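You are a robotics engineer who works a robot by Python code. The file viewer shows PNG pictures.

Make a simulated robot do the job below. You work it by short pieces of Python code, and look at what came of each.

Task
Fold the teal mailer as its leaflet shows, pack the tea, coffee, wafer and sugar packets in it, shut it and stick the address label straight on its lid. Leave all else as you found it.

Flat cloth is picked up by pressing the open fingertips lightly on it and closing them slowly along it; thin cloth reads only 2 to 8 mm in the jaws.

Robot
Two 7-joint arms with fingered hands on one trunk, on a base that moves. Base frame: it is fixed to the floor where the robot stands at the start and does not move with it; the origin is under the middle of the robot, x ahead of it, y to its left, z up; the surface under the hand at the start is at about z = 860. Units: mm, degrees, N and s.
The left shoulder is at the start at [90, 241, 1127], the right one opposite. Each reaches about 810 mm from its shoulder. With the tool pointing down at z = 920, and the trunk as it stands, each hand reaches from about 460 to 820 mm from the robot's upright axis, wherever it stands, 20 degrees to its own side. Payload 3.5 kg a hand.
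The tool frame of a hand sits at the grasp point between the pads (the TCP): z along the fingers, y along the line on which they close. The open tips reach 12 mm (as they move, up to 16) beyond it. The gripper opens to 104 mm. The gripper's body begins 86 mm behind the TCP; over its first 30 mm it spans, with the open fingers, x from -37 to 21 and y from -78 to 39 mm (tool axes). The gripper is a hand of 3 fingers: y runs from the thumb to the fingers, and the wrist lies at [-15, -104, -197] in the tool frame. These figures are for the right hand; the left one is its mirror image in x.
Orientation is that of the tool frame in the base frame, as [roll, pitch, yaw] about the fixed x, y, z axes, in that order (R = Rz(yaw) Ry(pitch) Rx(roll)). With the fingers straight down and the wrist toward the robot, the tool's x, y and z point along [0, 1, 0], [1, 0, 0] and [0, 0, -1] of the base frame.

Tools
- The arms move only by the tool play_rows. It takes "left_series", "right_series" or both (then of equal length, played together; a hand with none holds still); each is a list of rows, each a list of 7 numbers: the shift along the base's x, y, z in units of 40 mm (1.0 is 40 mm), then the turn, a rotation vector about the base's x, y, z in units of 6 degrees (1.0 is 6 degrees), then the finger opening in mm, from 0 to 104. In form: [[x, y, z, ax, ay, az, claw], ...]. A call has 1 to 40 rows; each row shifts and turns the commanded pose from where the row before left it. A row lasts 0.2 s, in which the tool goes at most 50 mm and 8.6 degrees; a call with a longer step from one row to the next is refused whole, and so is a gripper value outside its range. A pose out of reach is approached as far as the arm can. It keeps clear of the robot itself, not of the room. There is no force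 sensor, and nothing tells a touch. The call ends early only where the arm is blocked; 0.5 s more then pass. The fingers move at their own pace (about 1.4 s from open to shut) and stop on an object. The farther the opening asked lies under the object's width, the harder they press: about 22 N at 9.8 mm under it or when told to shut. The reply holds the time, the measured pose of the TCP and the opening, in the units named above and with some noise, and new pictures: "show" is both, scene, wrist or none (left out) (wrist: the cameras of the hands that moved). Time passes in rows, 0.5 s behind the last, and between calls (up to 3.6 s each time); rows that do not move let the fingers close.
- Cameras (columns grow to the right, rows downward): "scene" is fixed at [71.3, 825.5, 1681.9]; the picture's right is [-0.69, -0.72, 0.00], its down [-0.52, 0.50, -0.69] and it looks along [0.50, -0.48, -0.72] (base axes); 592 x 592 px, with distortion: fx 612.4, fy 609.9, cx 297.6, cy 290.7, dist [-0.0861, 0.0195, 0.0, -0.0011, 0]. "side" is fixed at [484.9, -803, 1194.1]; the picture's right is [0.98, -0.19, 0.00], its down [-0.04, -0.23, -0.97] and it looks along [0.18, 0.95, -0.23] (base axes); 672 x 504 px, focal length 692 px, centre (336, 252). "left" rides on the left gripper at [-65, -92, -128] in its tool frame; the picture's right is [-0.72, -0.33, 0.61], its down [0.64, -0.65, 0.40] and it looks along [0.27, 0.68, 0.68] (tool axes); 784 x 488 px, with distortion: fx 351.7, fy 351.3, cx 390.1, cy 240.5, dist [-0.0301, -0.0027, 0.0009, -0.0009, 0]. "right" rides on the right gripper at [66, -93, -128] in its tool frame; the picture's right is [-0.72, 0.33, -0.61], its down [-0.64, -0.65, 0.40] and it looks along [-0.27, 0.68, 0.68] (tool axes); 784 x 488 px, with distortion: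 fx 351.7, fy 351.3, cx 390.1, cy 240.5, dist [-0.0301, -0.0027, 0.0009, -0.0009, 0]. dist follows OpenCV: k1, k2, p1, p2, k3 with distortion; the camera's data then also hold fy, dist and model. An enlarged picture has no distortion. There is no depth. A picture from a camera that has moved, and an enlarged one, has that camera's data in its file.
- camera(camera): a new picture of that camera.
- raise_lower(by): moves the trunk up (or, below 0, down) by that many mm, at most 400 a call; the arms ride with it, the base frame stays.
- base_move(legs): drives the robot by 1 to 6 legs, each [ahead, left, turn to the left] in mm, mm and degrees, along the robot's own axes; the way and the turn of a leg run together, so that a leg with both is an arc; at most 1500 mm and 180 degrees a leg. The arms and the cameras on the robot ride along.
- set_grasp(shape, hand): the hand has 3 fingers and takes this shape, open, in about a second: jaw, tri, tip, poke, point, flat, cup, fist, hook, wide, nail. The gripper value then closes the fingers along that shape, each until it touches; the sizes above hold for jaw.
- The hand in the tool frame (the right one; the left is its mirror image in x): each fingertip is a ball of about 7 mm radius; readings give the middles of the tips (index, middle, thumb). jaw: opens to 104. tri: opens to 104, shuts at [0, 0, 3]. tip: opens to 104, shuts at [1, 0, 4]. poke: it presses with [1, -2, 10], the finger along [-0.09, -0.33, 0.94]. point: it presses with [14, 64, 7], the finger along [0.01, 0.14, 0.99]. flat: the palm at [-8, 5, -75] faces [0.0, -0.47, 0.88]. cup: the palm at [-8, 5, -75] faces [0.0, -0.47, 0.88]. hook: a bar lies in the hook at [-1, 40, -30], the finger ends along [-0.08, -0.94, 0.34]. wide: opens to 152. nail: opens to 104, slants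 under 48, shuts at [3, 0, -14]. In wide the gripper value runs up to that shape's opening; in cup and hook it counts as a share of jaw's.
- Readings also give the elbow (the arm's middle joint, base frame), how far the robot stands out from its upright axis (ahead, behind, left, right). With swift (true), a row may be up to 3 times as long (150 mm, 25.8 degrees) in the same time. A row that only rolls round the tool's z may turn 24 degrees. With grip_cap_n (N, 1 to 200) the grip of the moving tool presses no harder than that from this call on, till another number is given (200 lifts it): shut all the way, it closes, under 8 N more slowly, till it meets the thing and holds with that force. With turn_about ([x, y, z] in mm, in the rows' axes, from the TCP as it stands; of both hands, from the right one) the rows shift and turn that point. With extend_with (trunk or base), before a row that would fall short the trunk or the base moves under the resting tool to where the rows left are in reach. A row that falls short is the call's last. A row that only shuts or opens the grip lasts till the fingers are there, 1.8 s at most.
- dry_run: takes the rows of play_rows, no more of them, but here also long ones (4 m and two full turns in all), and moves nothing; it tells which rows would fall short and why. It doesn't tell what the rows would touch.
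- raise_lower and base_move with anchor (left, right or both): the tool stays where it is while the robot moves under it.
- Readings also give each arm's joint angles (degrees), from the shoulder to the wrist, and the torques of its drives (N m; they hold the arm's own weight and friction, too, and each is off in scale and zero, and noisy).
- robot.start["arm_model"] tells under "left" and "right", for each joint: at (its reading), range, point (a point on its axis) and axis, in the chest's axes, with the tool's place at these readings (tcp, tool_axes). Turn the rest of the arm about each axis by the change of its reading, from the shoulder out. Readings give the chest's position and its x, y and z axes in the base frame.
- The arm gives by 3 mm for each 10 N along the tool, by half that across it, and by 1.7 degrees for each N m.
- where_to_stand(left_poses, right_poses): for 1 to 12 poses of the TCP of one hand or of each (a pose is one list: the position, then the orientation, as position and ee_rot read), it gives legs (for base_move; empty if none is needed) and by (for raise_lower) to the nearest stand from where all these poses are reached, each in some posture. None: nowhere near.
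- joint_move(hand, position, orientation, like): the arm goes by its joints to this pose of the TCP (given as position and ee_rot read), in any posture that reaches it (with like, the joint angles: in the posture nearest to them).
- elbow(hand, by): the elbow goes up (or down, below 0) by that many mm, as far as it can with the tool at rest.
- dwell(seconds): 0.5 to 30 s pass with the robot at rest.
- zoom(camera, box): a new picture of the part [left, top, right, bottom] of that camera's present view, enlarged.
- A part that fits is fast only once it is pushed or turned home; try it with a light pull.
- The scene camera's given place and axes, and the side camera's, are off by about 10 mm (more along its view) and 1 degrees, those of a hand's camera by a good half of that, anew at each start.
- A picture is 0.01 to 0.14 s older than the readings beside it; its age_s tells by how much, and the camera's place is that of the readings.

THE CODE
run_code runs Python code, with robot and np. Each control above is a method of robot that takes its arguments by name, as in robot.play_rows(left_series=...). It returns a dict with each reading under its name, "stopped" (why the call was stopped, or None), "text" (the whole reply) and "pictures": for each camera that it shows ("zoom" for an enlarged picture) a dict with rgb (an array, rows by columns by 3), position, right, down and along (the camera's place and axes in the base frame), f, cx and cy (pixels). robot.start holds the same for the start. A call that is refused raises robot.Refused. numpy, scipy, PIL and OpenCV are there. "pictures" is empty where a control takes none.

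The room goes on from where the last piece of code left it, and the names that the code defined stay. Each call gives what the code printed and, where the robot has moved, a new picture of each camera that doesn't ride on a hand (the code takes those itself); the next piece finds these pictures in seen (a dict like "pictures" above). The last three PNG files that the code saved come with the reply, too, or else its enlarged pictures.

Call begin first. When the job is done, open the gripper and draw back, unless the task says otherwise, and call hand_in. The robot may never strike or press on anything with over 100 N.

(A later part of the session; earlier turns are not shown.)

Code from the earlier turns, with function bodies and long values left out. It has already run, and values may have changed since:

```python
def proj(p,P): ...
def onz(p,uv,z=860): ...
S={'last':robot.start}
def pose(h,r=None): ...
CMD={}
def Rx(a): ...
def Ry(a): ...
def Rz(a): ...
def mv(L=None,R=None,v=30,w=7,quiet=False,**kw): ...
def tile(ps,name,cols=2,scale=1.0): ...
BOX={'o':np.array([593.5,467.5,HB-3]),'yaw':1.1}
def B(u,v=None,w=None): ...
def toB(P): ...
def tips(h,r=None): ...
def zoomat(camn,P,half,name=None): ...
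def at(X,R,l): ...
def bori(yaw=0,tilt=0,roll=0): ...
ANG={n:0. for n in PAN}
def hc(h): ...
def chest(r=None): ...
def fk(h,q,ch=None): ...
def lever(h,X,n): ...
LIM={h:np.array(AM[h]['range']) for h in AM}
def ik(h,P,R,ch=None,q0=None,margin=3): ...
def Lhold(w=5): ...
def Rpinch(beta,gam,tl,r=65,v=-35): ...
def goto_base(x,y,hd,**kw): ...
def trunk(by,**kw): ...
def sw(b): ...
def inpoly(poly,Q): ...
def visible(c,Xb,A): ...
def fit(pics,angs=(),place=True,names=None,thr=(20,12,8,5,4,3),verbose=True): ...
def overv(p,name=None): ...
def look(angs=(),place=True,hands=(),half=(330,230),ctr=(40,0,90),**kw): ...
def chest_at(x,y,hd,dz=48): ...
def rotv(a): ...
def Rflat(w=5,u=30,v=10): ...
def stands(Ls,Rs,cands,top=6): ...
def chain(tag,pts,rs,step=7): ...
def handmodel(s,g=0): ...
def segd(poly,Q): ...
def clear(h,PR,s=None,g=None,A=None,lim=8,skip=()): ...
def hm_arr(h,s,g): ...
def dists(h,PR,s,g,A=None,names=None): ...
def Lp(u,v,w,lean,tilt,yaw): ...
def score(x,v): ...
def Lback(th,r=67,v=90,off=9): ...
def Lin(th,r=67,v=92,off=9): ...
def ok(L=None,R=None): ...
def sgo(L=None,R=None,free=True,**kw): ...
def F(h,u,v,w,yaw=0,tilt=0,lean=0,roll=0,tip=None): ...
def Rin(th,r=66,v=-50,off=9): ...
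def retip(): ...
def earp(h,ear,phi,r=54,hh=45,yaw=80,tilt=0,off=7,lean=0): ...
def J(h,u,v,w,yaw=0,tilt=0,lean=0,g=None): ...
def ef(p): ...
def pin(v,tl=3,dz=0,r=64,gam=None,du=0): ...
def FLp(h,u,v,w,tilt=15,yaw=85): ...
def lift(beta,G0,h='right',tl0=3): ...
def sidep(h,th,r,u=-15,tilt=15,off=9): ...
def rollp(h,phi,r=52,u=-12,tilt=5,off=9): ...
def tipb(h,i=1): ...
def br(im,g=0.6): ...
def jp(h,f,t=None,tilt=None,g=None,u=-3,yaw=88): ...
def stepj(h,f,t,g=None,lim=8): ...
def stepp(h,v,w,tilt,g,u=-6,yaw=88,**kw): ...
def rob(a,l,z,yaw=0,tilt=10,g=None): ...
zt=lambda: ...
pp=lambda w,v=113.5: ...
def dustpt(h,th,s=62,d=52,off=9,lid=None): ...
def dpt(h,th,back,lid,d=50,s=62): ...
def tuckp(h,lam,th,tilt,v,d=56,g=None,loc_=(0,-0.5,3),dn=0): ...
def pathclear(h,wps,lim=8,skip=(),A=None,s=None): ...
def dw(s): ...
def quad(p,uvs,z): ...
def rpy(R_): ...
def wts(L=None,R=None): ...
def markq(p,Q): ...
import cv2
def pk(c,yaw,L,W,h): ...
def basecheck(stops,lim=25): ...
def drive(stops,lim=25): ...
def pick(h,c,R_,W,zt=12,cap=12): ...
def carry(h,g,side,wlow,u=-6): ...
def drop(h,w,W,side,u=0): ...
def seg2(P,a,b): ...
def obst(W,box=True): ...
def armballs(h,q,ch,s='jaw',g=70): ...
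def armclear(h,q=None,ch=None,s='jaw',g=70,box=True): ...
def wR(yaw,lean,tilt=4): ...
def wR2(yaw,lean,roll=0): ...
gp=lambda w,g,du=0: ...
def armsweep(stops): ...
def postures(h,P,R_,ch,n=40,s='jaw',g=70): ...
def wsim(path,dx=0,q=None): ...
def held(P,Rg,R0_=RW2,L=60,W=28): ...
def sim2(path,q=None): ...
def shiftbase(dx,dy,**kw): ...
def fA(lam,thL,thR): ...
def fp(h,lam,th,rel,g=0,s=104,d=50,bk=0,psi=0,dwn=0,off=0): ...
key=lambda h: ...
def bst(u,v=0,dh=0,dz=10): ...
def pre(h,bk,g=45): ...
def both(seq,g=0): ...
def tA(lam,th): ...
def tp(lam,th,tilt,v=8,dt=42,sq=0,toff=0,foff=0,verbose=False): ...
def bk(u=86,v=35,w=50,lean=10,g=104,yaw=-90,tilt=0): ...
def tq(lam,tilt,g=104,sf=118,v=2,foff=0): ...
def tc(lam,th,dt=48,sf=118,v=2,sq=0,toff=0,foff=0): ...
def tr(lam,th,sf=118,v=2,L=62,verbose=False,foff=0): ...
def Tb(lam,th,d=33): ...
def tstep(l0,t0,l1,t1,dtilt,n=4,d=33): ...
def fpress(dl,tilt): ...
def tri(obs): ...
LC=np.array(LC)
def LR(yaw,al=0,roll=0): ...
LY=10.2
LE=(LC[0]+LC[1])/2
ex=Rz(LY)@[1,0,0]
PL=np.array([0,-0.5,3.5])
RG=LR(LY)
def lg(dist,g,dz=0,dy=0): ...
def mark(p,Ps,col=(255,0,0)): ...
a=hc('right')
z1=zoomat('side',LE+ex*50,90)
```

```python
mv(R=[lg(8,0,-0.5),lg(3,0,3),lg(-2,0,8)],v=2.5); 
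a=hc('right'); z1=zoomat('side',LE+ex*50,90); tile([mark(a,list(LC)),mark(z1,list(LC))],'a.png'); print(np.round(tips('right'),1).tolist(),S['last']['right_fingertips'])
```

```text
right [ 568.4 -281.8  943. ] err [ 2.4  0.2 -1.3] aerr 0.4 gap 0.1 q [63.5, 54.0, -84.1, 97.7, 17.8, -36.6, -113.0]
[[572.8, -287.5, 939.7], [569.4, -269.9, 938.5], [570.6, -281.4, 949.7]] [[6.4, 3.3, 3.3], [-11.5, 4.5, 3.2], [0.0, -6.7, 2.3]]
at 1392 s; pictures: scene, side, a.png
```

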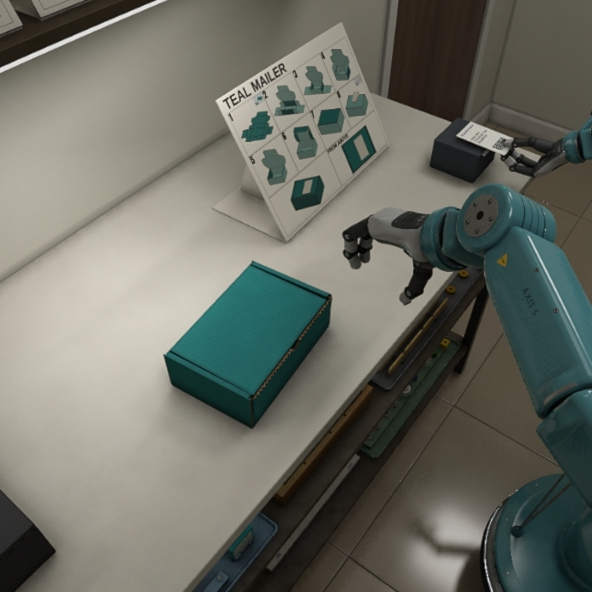

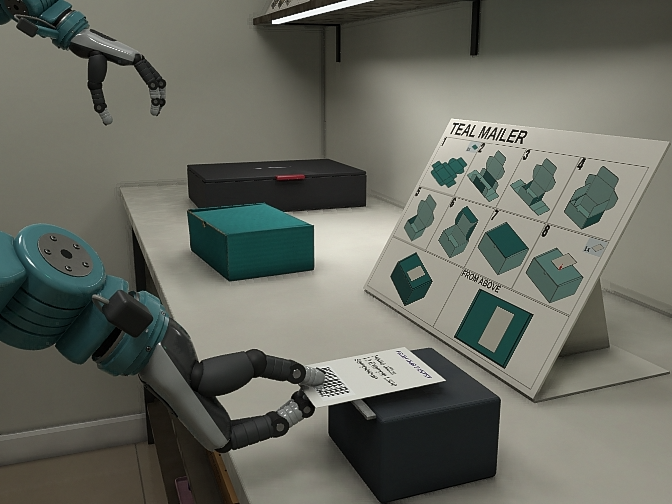

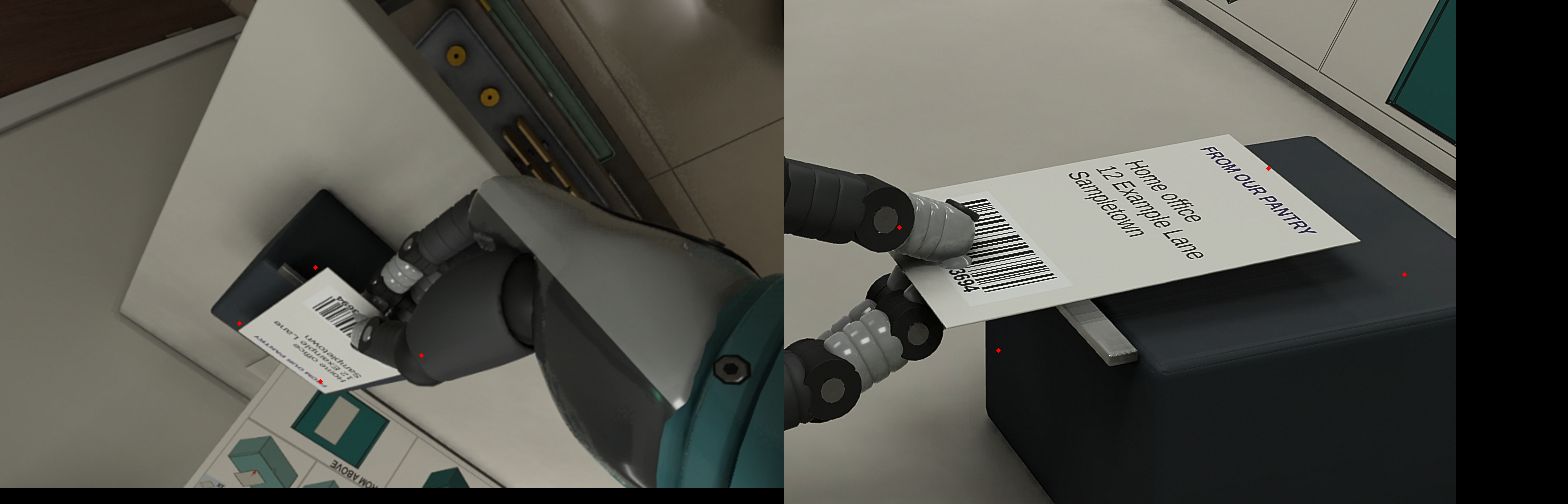

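```python
mv(R=[lg(-20,0,30),lg(-60,0,85)],v=12)
def lp(u,v,w,g=40,tilt=-12,yaw=-70):
    R_=bori(yaw,tilt); return (at(B(u,v,w),R_,[2.5,6.5+g/2,3.9]),R_,g)
Pp=at(B(-38,-20,117),LR(BOX['yaw'],22),PL)
cands=[bst(u,v,dh,dz) for u in (-470,-510,-550) for v in (0,60,120) for dh in (-25,-12,0) for dz in (110,)]
res=[]
for c_ in cands:
    ch=chest_at(*c_); qr,er,_=ik('right',Pp,LR(BOX['yaw'],22),ch,S['last']['right_joint angles']); mg=np.minimum(qr-LIM['right'][:,0],LIM['right'][:,1]-qr).min()
    P=J('left',46,-20,90,-20,0,0); ql,el,_=ik('left',P[0],P[1],ch,[70,35,-55,95,65,-85,20.]); ml=np.minimum(ql-LIM['left'][:,0],LIM['left'][:,1]-ql).min()
    res.append((round(min(mg,ml)),round(er+el),c_,qr.round(0).tolist(),ql.round(0).tolist()))
for r_ in sorted(res,key=lambda x:(x[1]>1,-x[0]))[:6]: print(r_)
```

```text
right [ 511.3 -292.  1021. ] err [ 2.4  0.3 -0.3] aerr 0.3 gap 0.1 q [68.7, 67.3, -82.5, 119.1, 24.9, -46.1, -114.8]
(29, 0, (47, 428, -10, 110), [73.0, 8.0, -85.0, 103.0, 41.0, -84.0, -112.0], [63.0, 25.0, -64.0, 95.0, 29.0, -86.0, 63.0])
(27, 0, (24, 359, 3, 110), [73.0, 10.0, -83.0, 100.0, 39.0, -88.0, -105.0], [67.0, 15.0, -65.0, 79.0, 32.0, -75.0, 49.0])
(27, 0, (8, 417, -10, 110), [75.0, 4.0, -85.0, 92.0, 43.0, -79.0, -117.0], [65.0, 24.0, -63.0, 86.0, 30.0, -81.0, 58.0])
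(26, 0, (47, 428, 3, 110), [72.0, 23.0, -84.0, 116.0, 39.0, -89.0, -103.0], [68.0, 6.0, -68.0, 78.0, 29.0, -79.0, 56.0])
(26, 0, (8, 417, 3, 110), [74.0, 20.0, -83.0, 106.0, 41.0, -85.0, -108.0], [71.0, 3.0, -67.0, 66.0, 31.0, -73.0, 50.0])
(23, 0, (85, 438, -10, 110), [71.0, 11.0, -86.0, 113.0, 39.0, -89.0, -108.0], [62.0, 25.0, -66.0, 103.0, 27.0, -92.0, 68.0])
at 1394 s; pictures: scene, side
```

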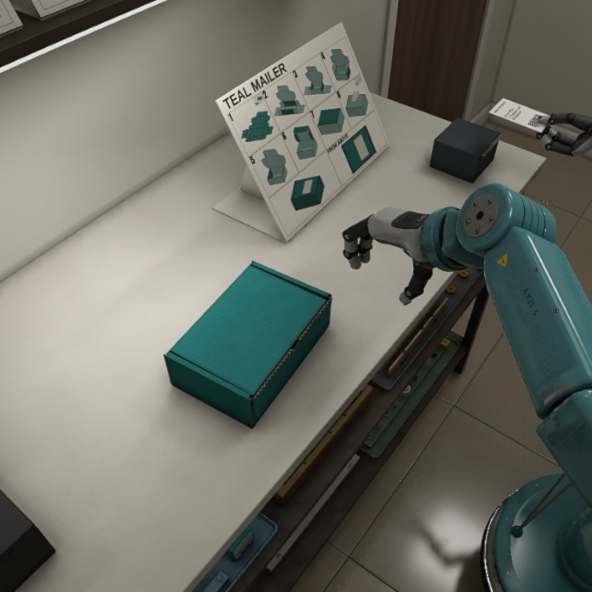

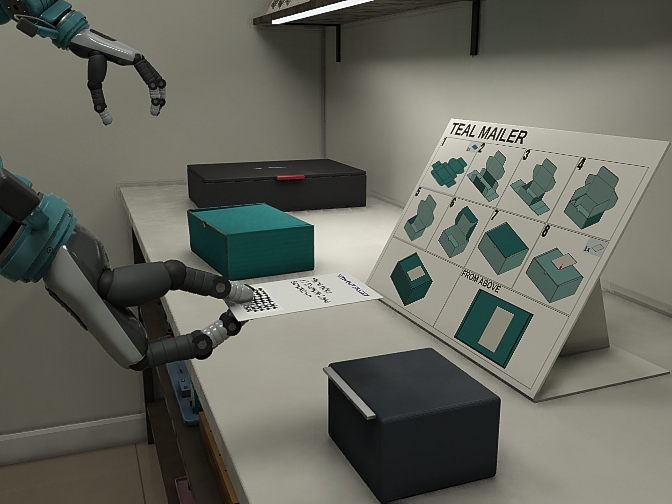

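```python
st=[(-58,0,-10),(47,420,-10)]; print(basecheck(st),armsweep(st)); drive(st)
print(np.round(toB(np.array([pose('left')[0],pose('right')[0]]))))
ps=look(('lid',),True,ctr=(0,0,60),half=(220,200))
```

```text
{} {}
base [-52.8, -4.3, -10.4] None
base [45.7, 421.3, -10.3] None
[[  46.  273.  272.]
 [-122. -383.  159.]]
fit [570.5 445.5  15.1] {'lid': 97.3} inl 423/666 rms 0.88
at 1398 s; pictures: scene, side, a.png
```

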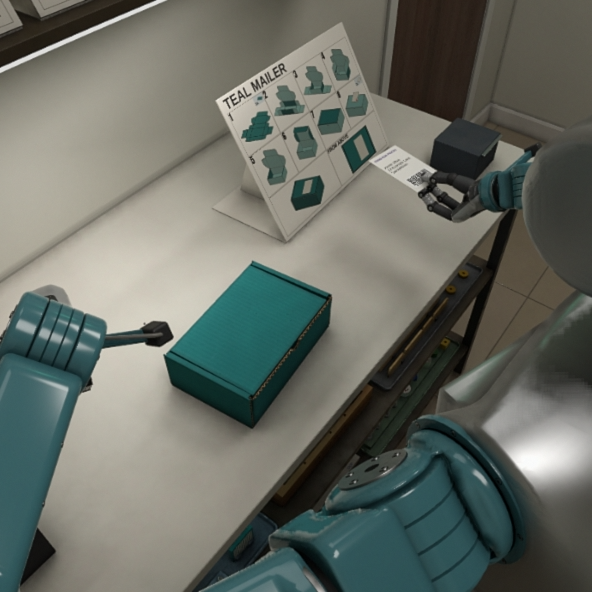

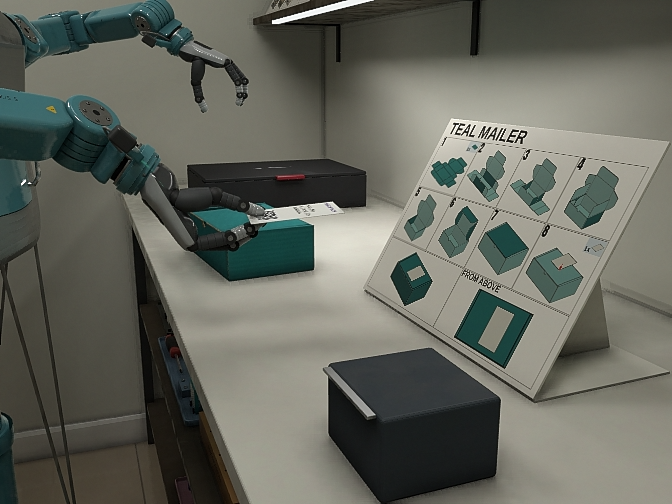

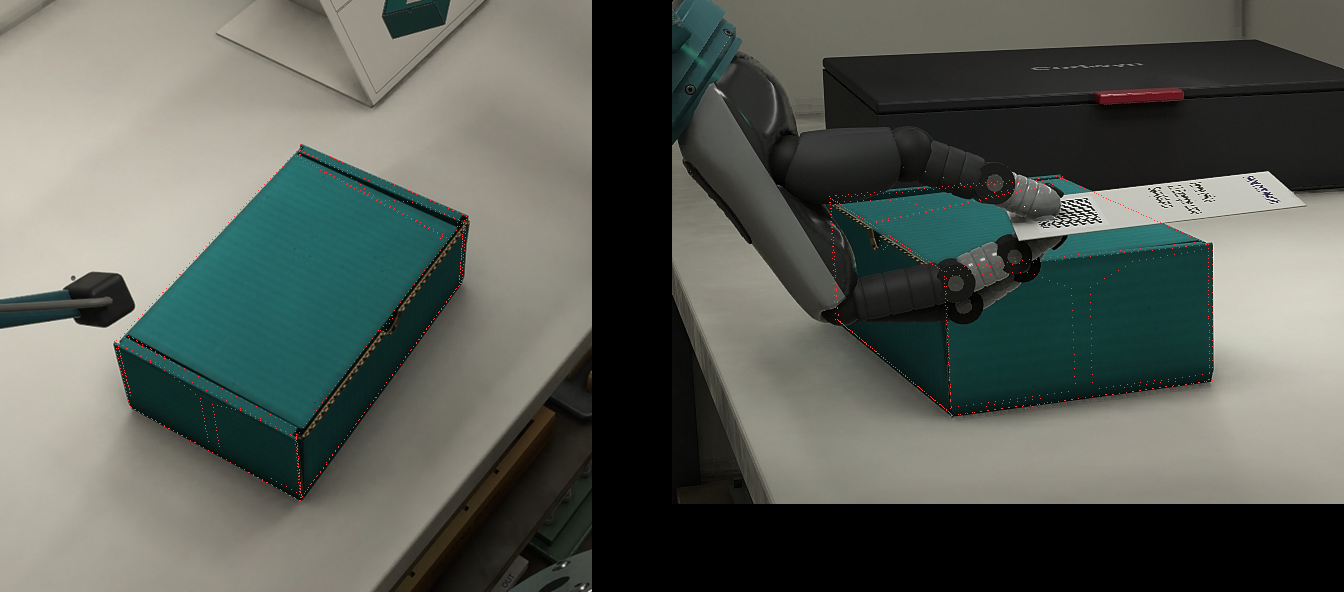

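```python
ANG['lid']=92
def lq(u,v,w,al=24,dyaw=0,roll=0,g=0):
    R_=LR(BOX['yaw']+dyaw,al,roll); return (at(B(u,v,w),R_,PL),R_,g)
Rw=[lq(-70,-200,175,10),lq(-45,-40,160,20),lq(-38,-20,145,24)]
print(pathclear('right',Rw,lim=25))
sgo(R=Rw,v=22,w=4)
sgo(L=[J('left',50,70,165,-84,0,0,g=40)],v=25)
z1=zoomat('side',B(0,-10,100),130); z2=zoomat('scene',B(0,0,90),160); aR=hc('right'); aL=hc('left'); tile([z1,z2,aR,aL],'a.png')
```

```text
{}
right [ 536.3  414.2 1009.2] err [ 0.6 -1.3  2.2] aerr 0.3 gap 0.2 q [79.5, 6.6, -85.3, 102.3, 47.8, -85.4, -111.3]
left [ 599.6  526.3 1027. ] err [-1.   0.2  1. ] aerr 0.3 gap 40.5 q [59.7, 41.9, -40.3, 94.8, 77.8, -79.0, -21.4]
at 1405 s; pictures: scene, side, a.png
```

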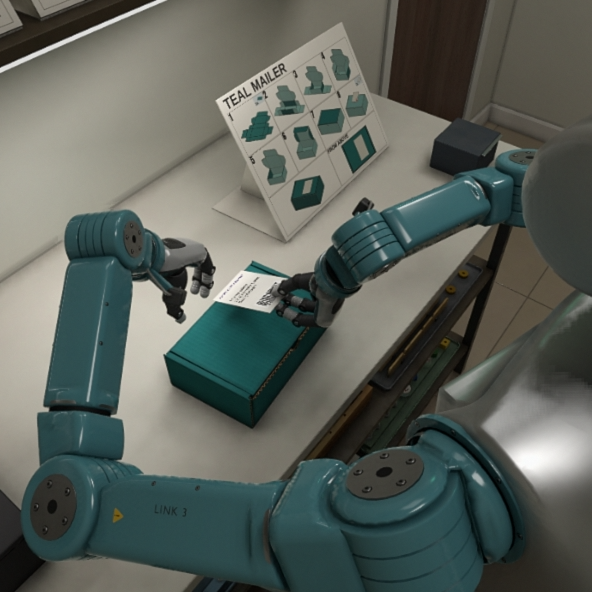

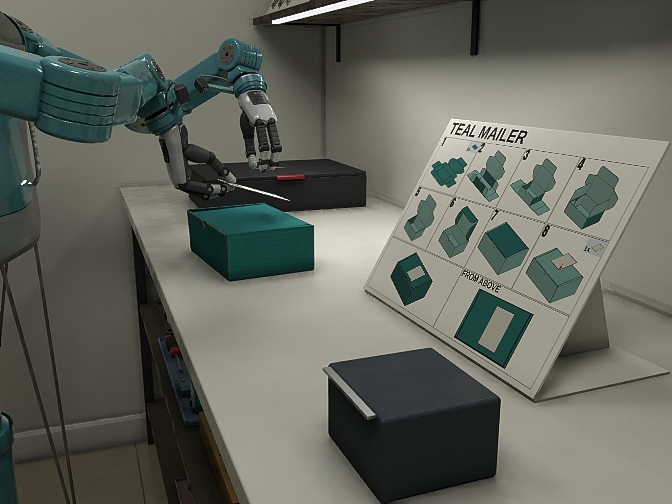

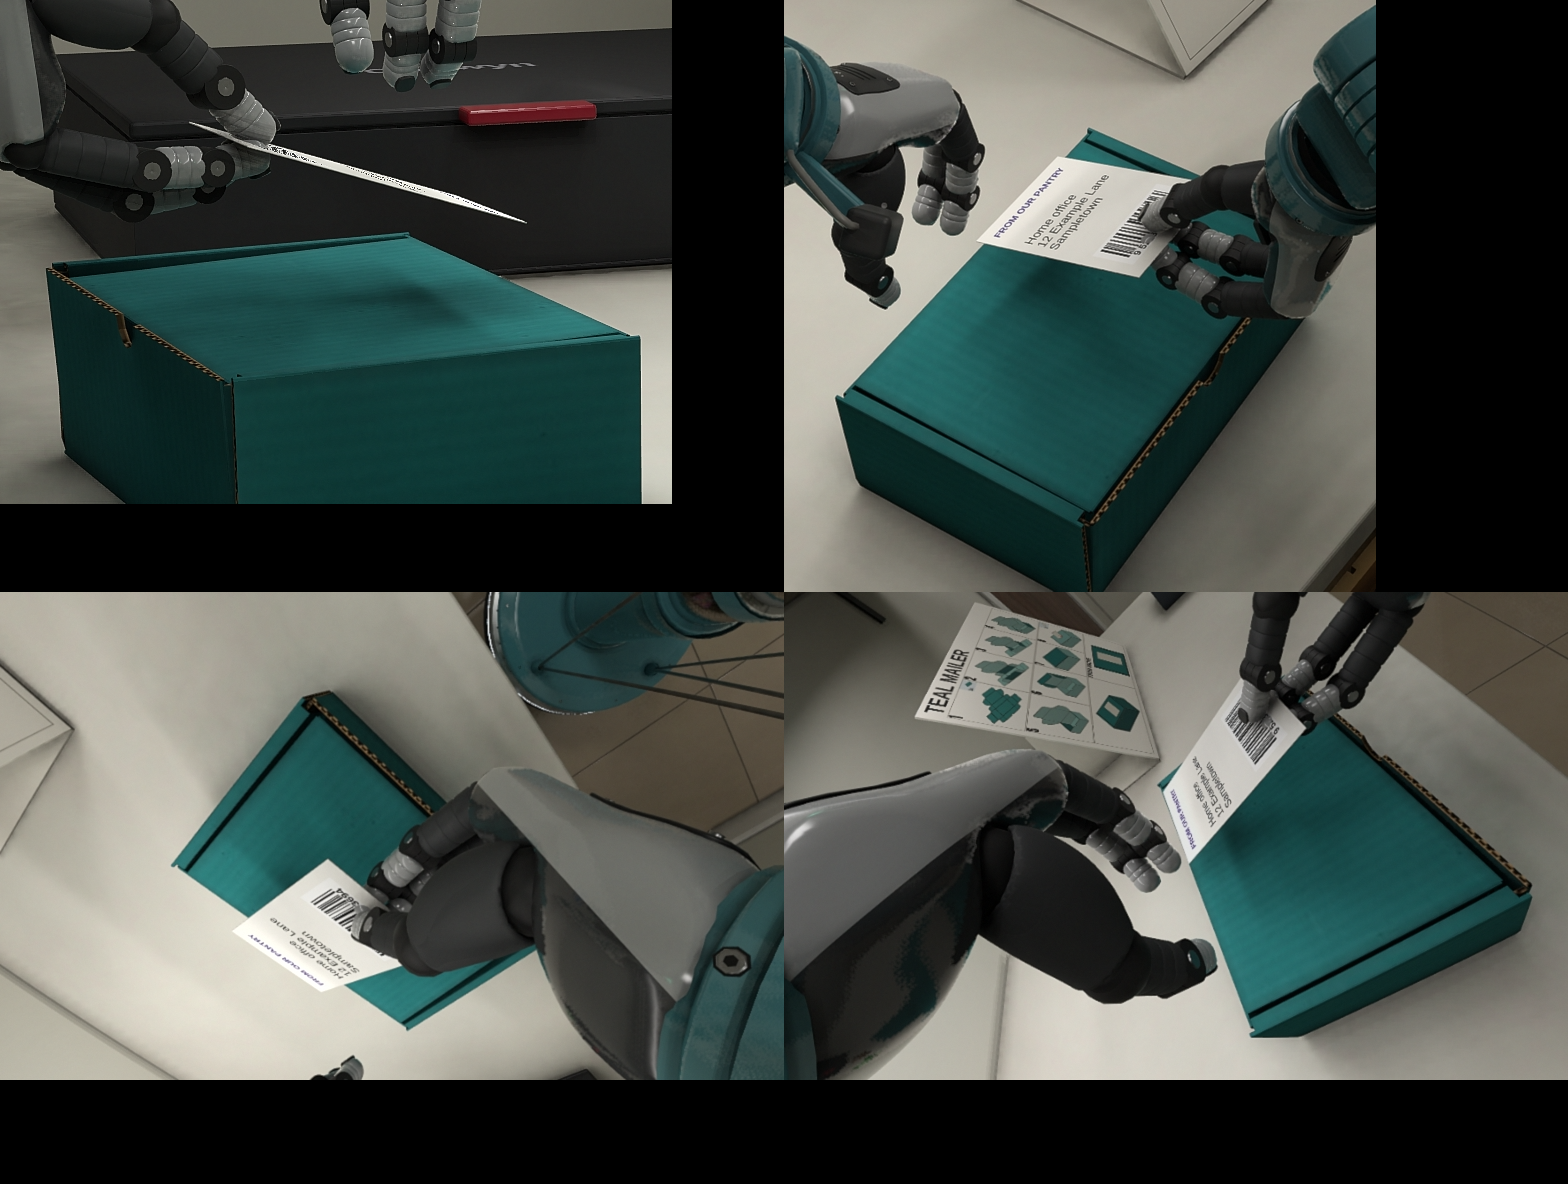

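```python
from scipy.optimize import least_squares
obsB={'BR':[(z1,(640,337)),(z2,(305,128)),(aR,(171,274)),(aL,(375,195))],'BL':[(z1,(408,233)),(z2,(52,397)),(aR,(408,438)),(aL,(469,444))],
      'FL':[(z1,(54,264)),(z2,(299,523)),(aL,(747,305))],'FR':[(z1,(235,379)),(aR,(303,105))]}
for k,o in obsB.items(): X,e=tri(o); print(k,toB(X[None])[0],e)
obsL={'fr':[(z1,(527,223)),(z2,(274,157)),(aR,(232,339)),(aL,(379,197))],'fl':[(z1,(458,195)),(z2,(192,241)),(aR,(328,400)),(aL,(407,272))],'nl':[(z1,(189,122)),(z2,(357,277)),(aL,(521,135))],'nr':[(aR,(328,267))]}
LM={'fr':(114.2,-37.6,0),'fl':(114.2,37.6,0),'nl':(0,37.6,0),'nr':(0,-37.6,0)}
def labfit(obs,x0):
    def f(x):
        R_=Rz(BOX['yaw']+x[3])@Ry(x[4])@Rx(x[5]); r=[]
        for k,o in obs.items():
            X=B(*x[:3])+R_@np.array(LM[k])
            for p,uv in o: r+=list((proj(p,X)[0]-uv)*np.dot(X-p['position'],p['along'])/p['f'])
        return r
    s=least_squares(f,x0,loss='soft_l1'); print('label near-centre, yaw, pitch, roll',s.x.round(1),'rms %.1f'%np.sqrt(np.mean(np.square(f(s.x))))); return s.x
for k in ('fr','fl','nl'): X,e=tri(obsL[k]); print(k,toB(X[None])[0],e)
xl=labfit(obsL,[-50,-20,150,0,20,0]); print(toB((pose('right')[0]+pose('right')[1]@PL)[None]))
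```

```text
BR [  77.2 -119.3   80.1] [4.1, 1.8, 1.8, 1.6]
BL [ 75.6 119.1  80.8] [3.8, 1.7, 2.4, 1.2]
FL [-78.8 117.9  82. ] [1.2, 2.9, 4.1]
FR [ -79.3 -120.2   81.1] [5.4, 3.3]
fr [ 56.1 -61.7 116.5] [3.3, 1.1, 3.6, 2.1]
fl [ 57.3  16.4 114.9] [7.2, 3.8, 6.8, 0.3]
nl [-49.7  15.8 151.4] [1.4, 1.0, 0.6]
label near-centre, yaw, pitch, roll [-50.8 -21.  152.   -1.4  18.7  -0.8] rms 1.7
[[-36.7 -21.6 147.1]]
at 1405 s; pictures: none, as the robot has not moved
```

```python
p,R_=pose('right'); FE=(B(56.8,-22.5,115.5)-p)@R_; print(FE)
def le(u,v,w,al=27,dyaw=0.7,roll=0.8,g=0):
    R_=LR(BOX['yaw']+dyaw,al,roll); return (at(B(u,v,w),R_,FE),R_,g)
P=le(56.5,-20.5,79); print(clear('right',P[:2],g=0,lim=15), toB((P[0]+P[1]@PL)[None]))
sgo(R=[le(56.5,-20.5,100),le(56.5,-20.5,88)],v=5,w=2,quiet=True); sgo(R=[le(56.5,-20.5,88)],v=5)
z1=zoomat('side',B(0,-10,95),110); z2=zoomat('scene',B(0,0,90),160); aR=hc('right'); aL=hc('left'); tile([z1,z2,aR,aL],'a.png')
```

```text
[  0.4  -9.6 101.8]
mid-front:10 [[-35.2 -21.1 115.5]]
right [538.8 415.8 987.1] err [0.  0.7 0.5] aerr 0.3 gap 0.2 q [77.9, 6.2, -85.6, 98.7, 49.7, -83.2, -113.9]
at 1408 s; pictures: scene, side, a.png
```

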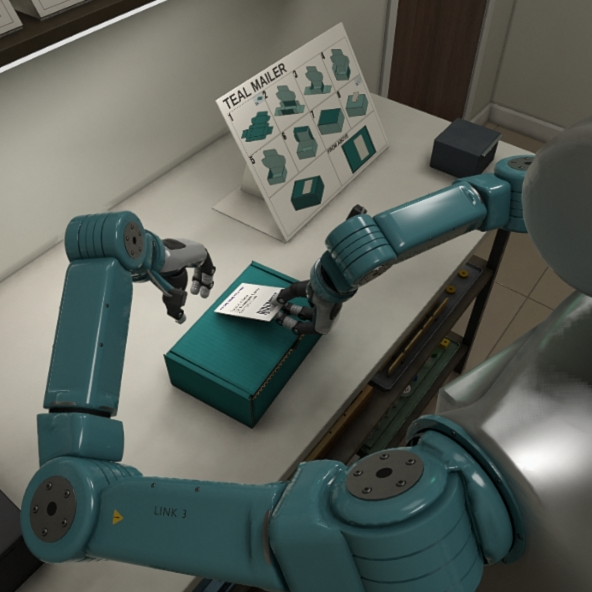

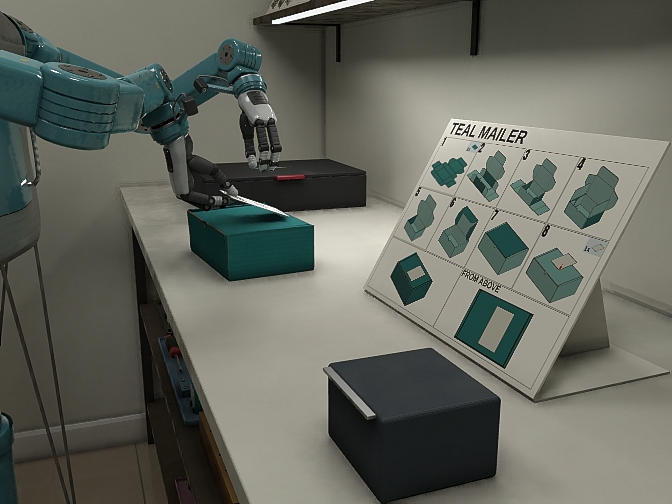

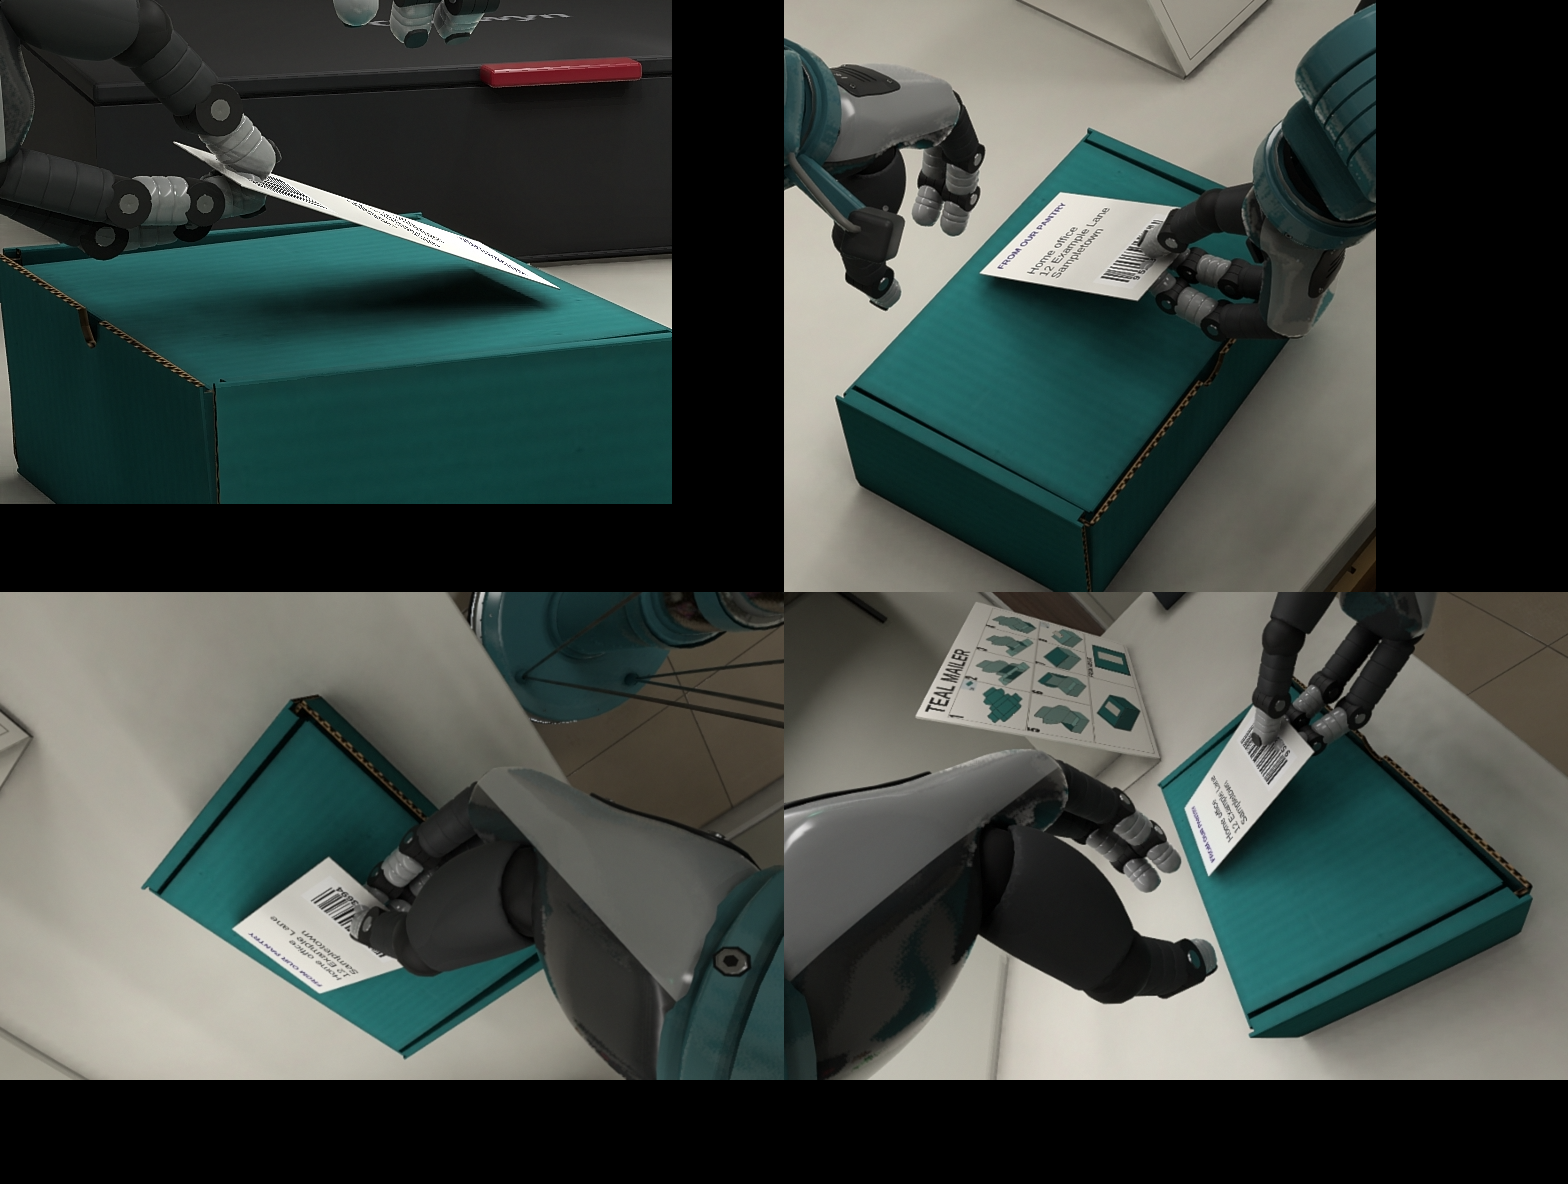

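```python
obsL={'fr':[(z1,(560,289)),(z2,(275,193)),(aR,(232,337)),(aL,(399,217))],'fl':[(z2,(196,274)),(aR,(321,402)),(aL,(427,284))],'nl':[(z1,(173,142)),(z2,(356,300)),(aL,(529,164))],'nr':[(aR,(329,266))]}
for k in ('fr','fl','nl'): X,e=tri(obsL[k]); print(k,toB(X[None])[0],e)
xl=labfit(obsL,[-50,-20,130,0,20,0])
# same-view check: far edge against the lid's back edge, on the lid plane
for nm,p,lab_,bk_ in (('scene',z2,((275,193),(196,274)),((305,128),(52,397))),('right',aR,((232,337),(321,402)),((142,297),(405,466))),('left',aL,((399,217),(427,284)),((375,195),(469,444)))):
    a_=toB(onz(p,lab_,861+88)); b_=toB(onz(p,bk_,861+81)); ang=lambda q: np.degrees(np.arctan2(-(q[1,0]-q[0,0]),q[1,1]-q[0,1]))
    print(nm,'label %.1f box %.1f'%(ang(a_),ang(b_)),np.round(a_.mean(0)-b_.mean(0),1))
```

```text
fr [ 57.1 -60.4  87. ] [1.6, 0.8, 4.2, 1.6]
fl [56.4 16.4 90.3] [1.7, 2.0, 0.4]
nl [-46.8  15.6 131.3] [2.8, 3.3, 3.4]
label near-centre, yaw, pitch, roll [-48.5 -21.9 130.7  -0.3  22.    1.7] rms 1.3
scene label -1.4 box 0.2 [-18.7 -22.1   7. ]
right label -2.9 box 0.5 [-18.2 -21.2   7. ]
left label 0.4 box 0.6 [-17.3 -24.6   7. ]
at 1408 s; pictures: none, as the robot has not moved
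```

```python
kw=dict(al=27,dyaw=0.9,roll=-0.6)
mv(R=[le(56.3,-19,85,**kw),le(56.3,-19,79.5,**kw)],v=2,w=1)
gL=36
def lpr(u,w,v=-20,lean=-8):
    R_=rotv(lean)@bori(-83.8,1.2); lo=np.array([-2.7,-0.5,3.4]); return (at(B(u,v,w),R_,lo),R_,gL)
P=lpr(50,90); tl_=np.array([[-5.4,6.5+gL/2,4],[11.4,6.6+gL/2,3.8],[0,-7.4-gL/2,2.8]]); print(np.round(toB(P[0]+tl_@P[1].T),1))
sgo(L=[lpr(52,150,20),lpr(52,105)],v=15,quiet=True); sgo(L=[lpr(52,99)],v=5); print(np.round(toB(tips('left')),1).tolist())
z1=zoomat('side',B(10,-10,95),100); z2=zoomat('scene',B(0,0,90),160); aR=hc('right'); aL=hc('left'); tile([z1,z2,aR,aL],'a.png')
```

```text
right [537.9 415.1 978. ] err [-0.4 -0.9 -0.1] aerr 0.3 gap 0.2 q [77.6, 5.6, -86.9, 98.1, 48.7, -83.1, -114.4]
[[ 50.  -45.2  89.9]
 [ 66.5 -43.4  92.5]
 [ 50.    5.1  90.1]]
left [629.3 440.8 964.2] err [1.2 0.6 0.4] aerr 0.3 gap 37.6 q [58.0, 29.3, -48.1, 88.2, 60.3, -67.3, -19.9]
[[53.3, -44.9, 99.0], [69.6, -44.3, 101.4], [52.9, 6.0, 99.2]]
at 1412 s; pictures: scene, side, a.png
```

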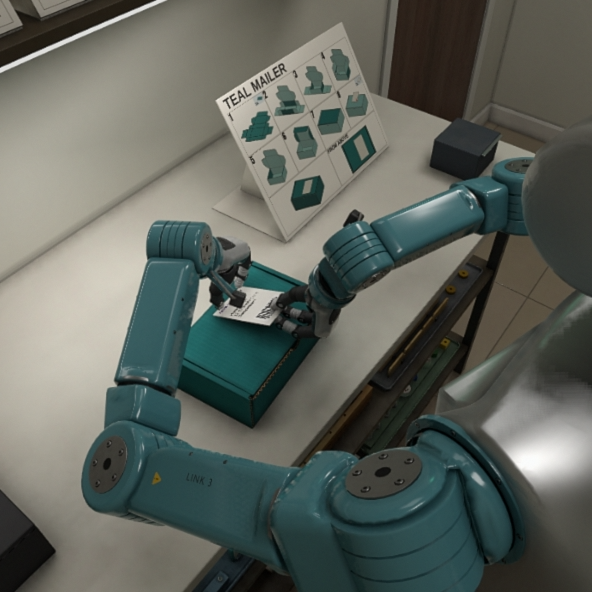

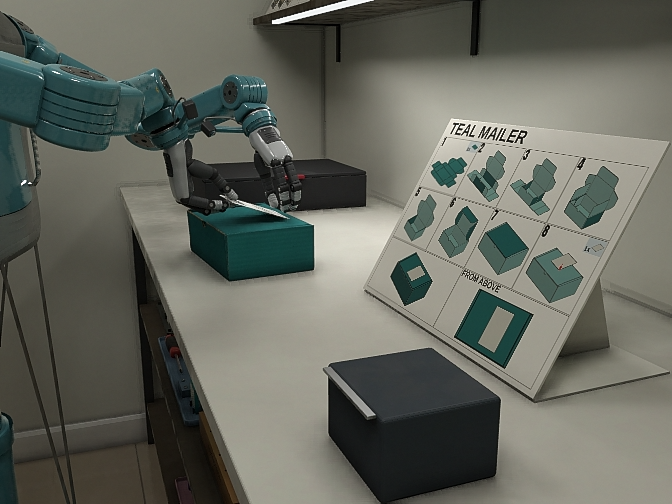

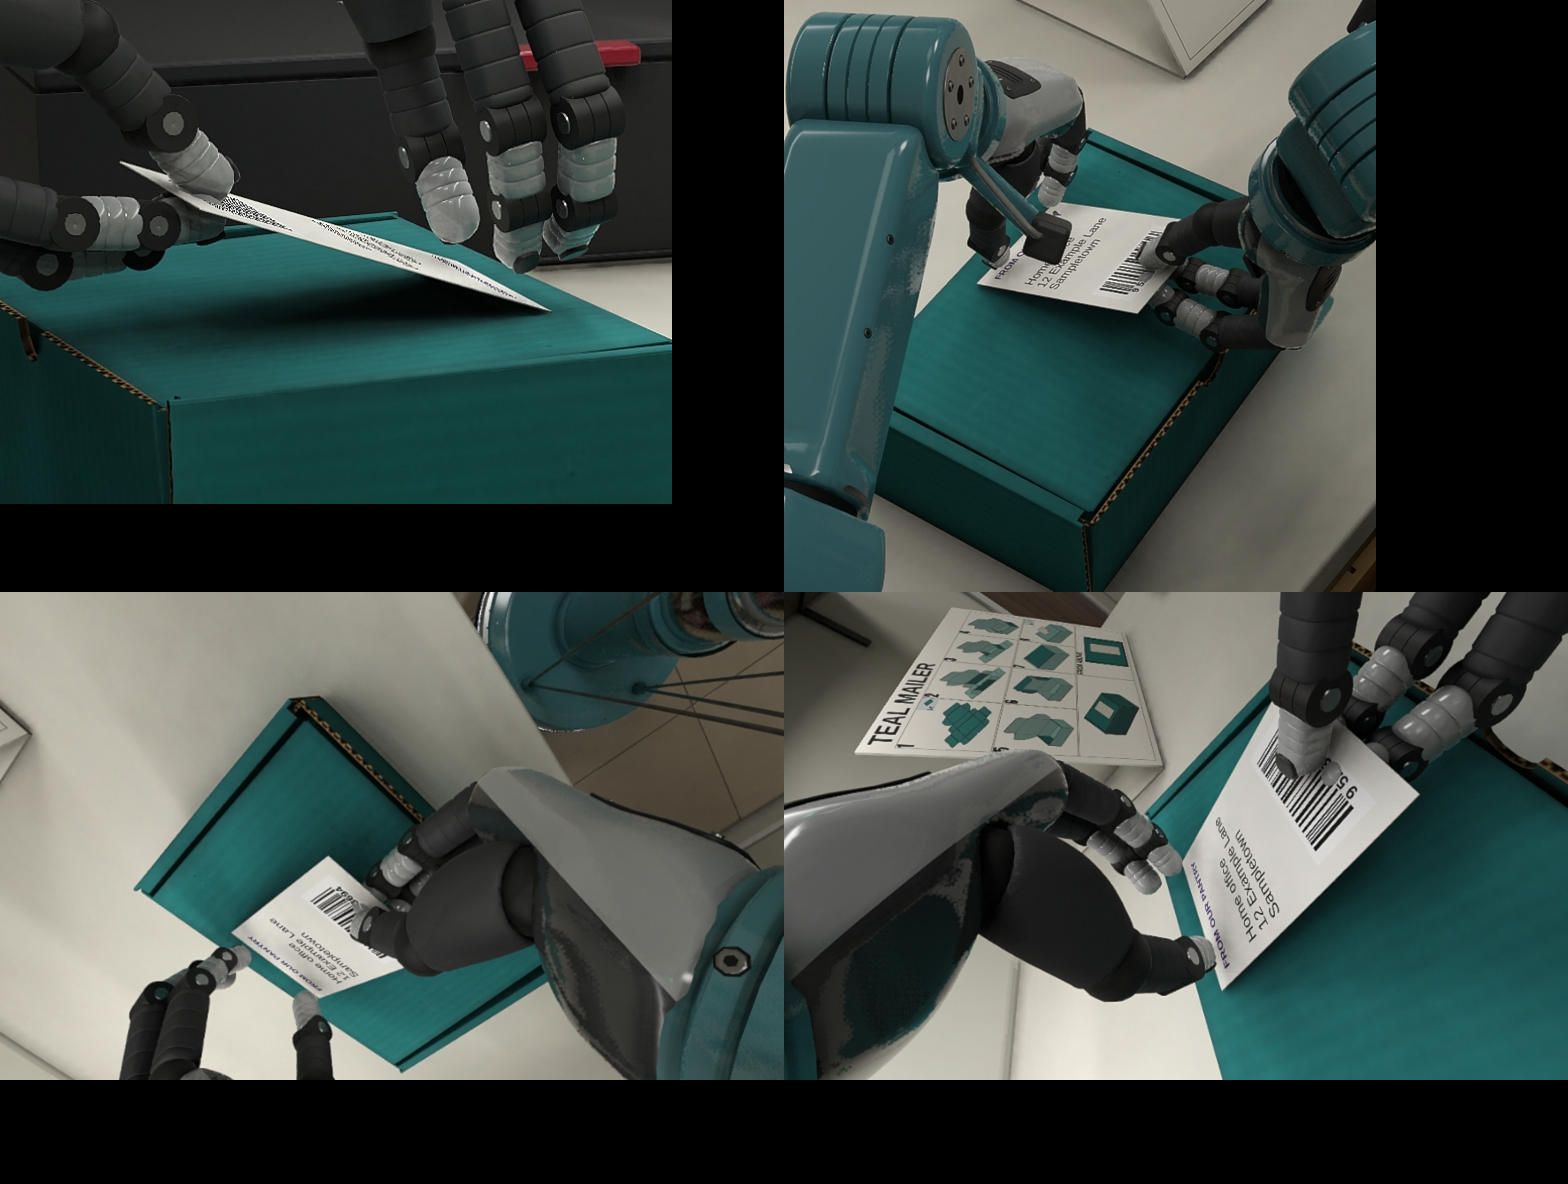

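```python
sgo(L=[lpr(49.5,95),lpr(49.5,89.3)],v=2); print(np.round(toB(tips('left')),1).tolist())
z1=zoomat('side',B(10,-10,95),100); z2=zoomat('scene',B(0,0,90),160); aR=hc('right'); aL=hc('left'); tile([z1,z2,aR,aL],'a.png')
```

```text
left [626.7 437.8 958.9] err [ 1.  -1.8  4.8] aerr 0.3 gap 37.5 q [57.2, 29.2, -48.4, 88.7, 59.4, -66.8, -19.4]
[[50.1, -47.1, 93.6], [66.3, -46.5, 96.1], [51.7, 4.3, 94.6]]
at 1413 s; pictures: scene, side, a.png
```

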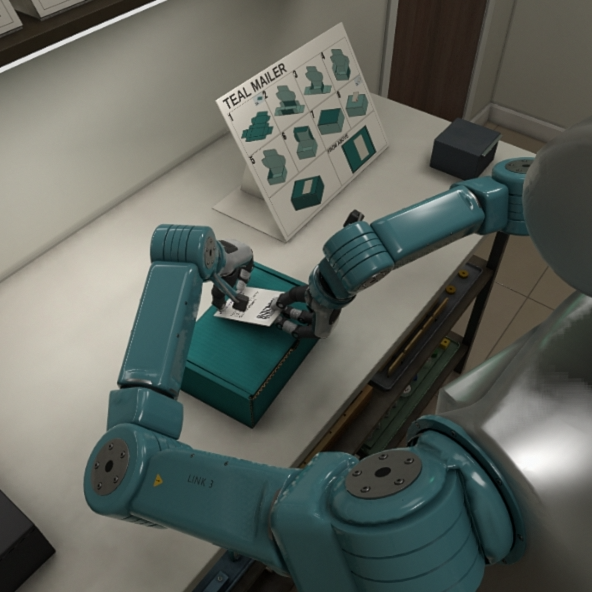

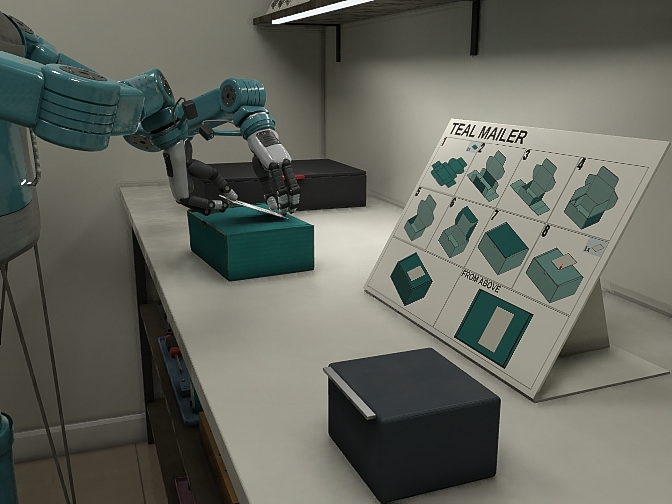

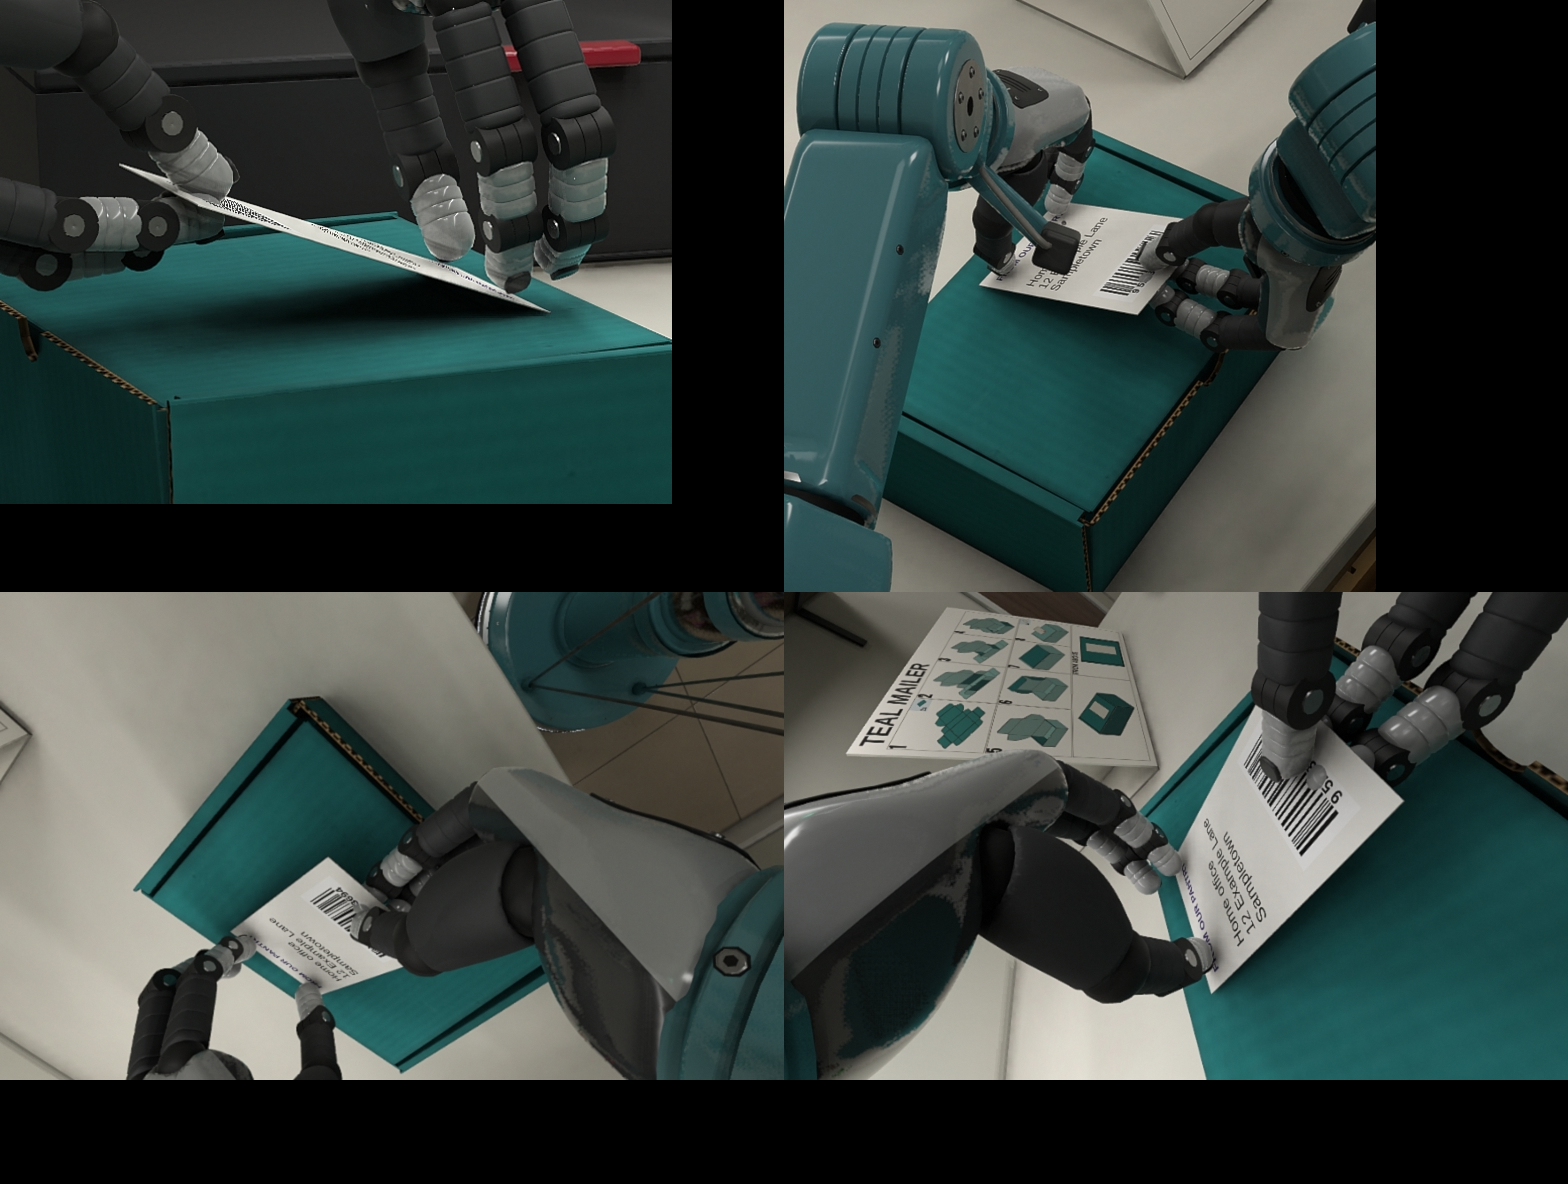

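```python
mv(L=[lpr(49.5,91)],v=2,quiet=True)
p,R_=CMD['right']['p'],CMD['right']['R']; ub=Rz(BOX['yaw'])
mv(R=[(p+[0,0,1.5],R_,12)],quiet=True); dw(0.5)
z0=zoomat('side',B(0,-10,95),110)
mv(R=[(p+ub@[-10,0,1.5],R_,12),(p+ub@[-18,0,0.5],R_,12),(p+ub@[-26,0,0],R_,12),(p+ub@[-40,0,2],R_,12)],v=2)
z1=zoomat('side',B(0,-10,95),110); z2=zoomat('scene',B(0,0,90),160); aR=hc('right'); aL=hc('left'); tile([z0,z1,z2,aR,aL],'a.png')
```

```text
right [499.8 404.9 981. ] err [ 0.1 -0.7  0.9] aerr 0.3 gap 12.0 q [76.7, 9.0, -87.9, 108.3, 47.3, -87.0, -108.7]
at 1420 s; pictures: scene, side, a.png
```

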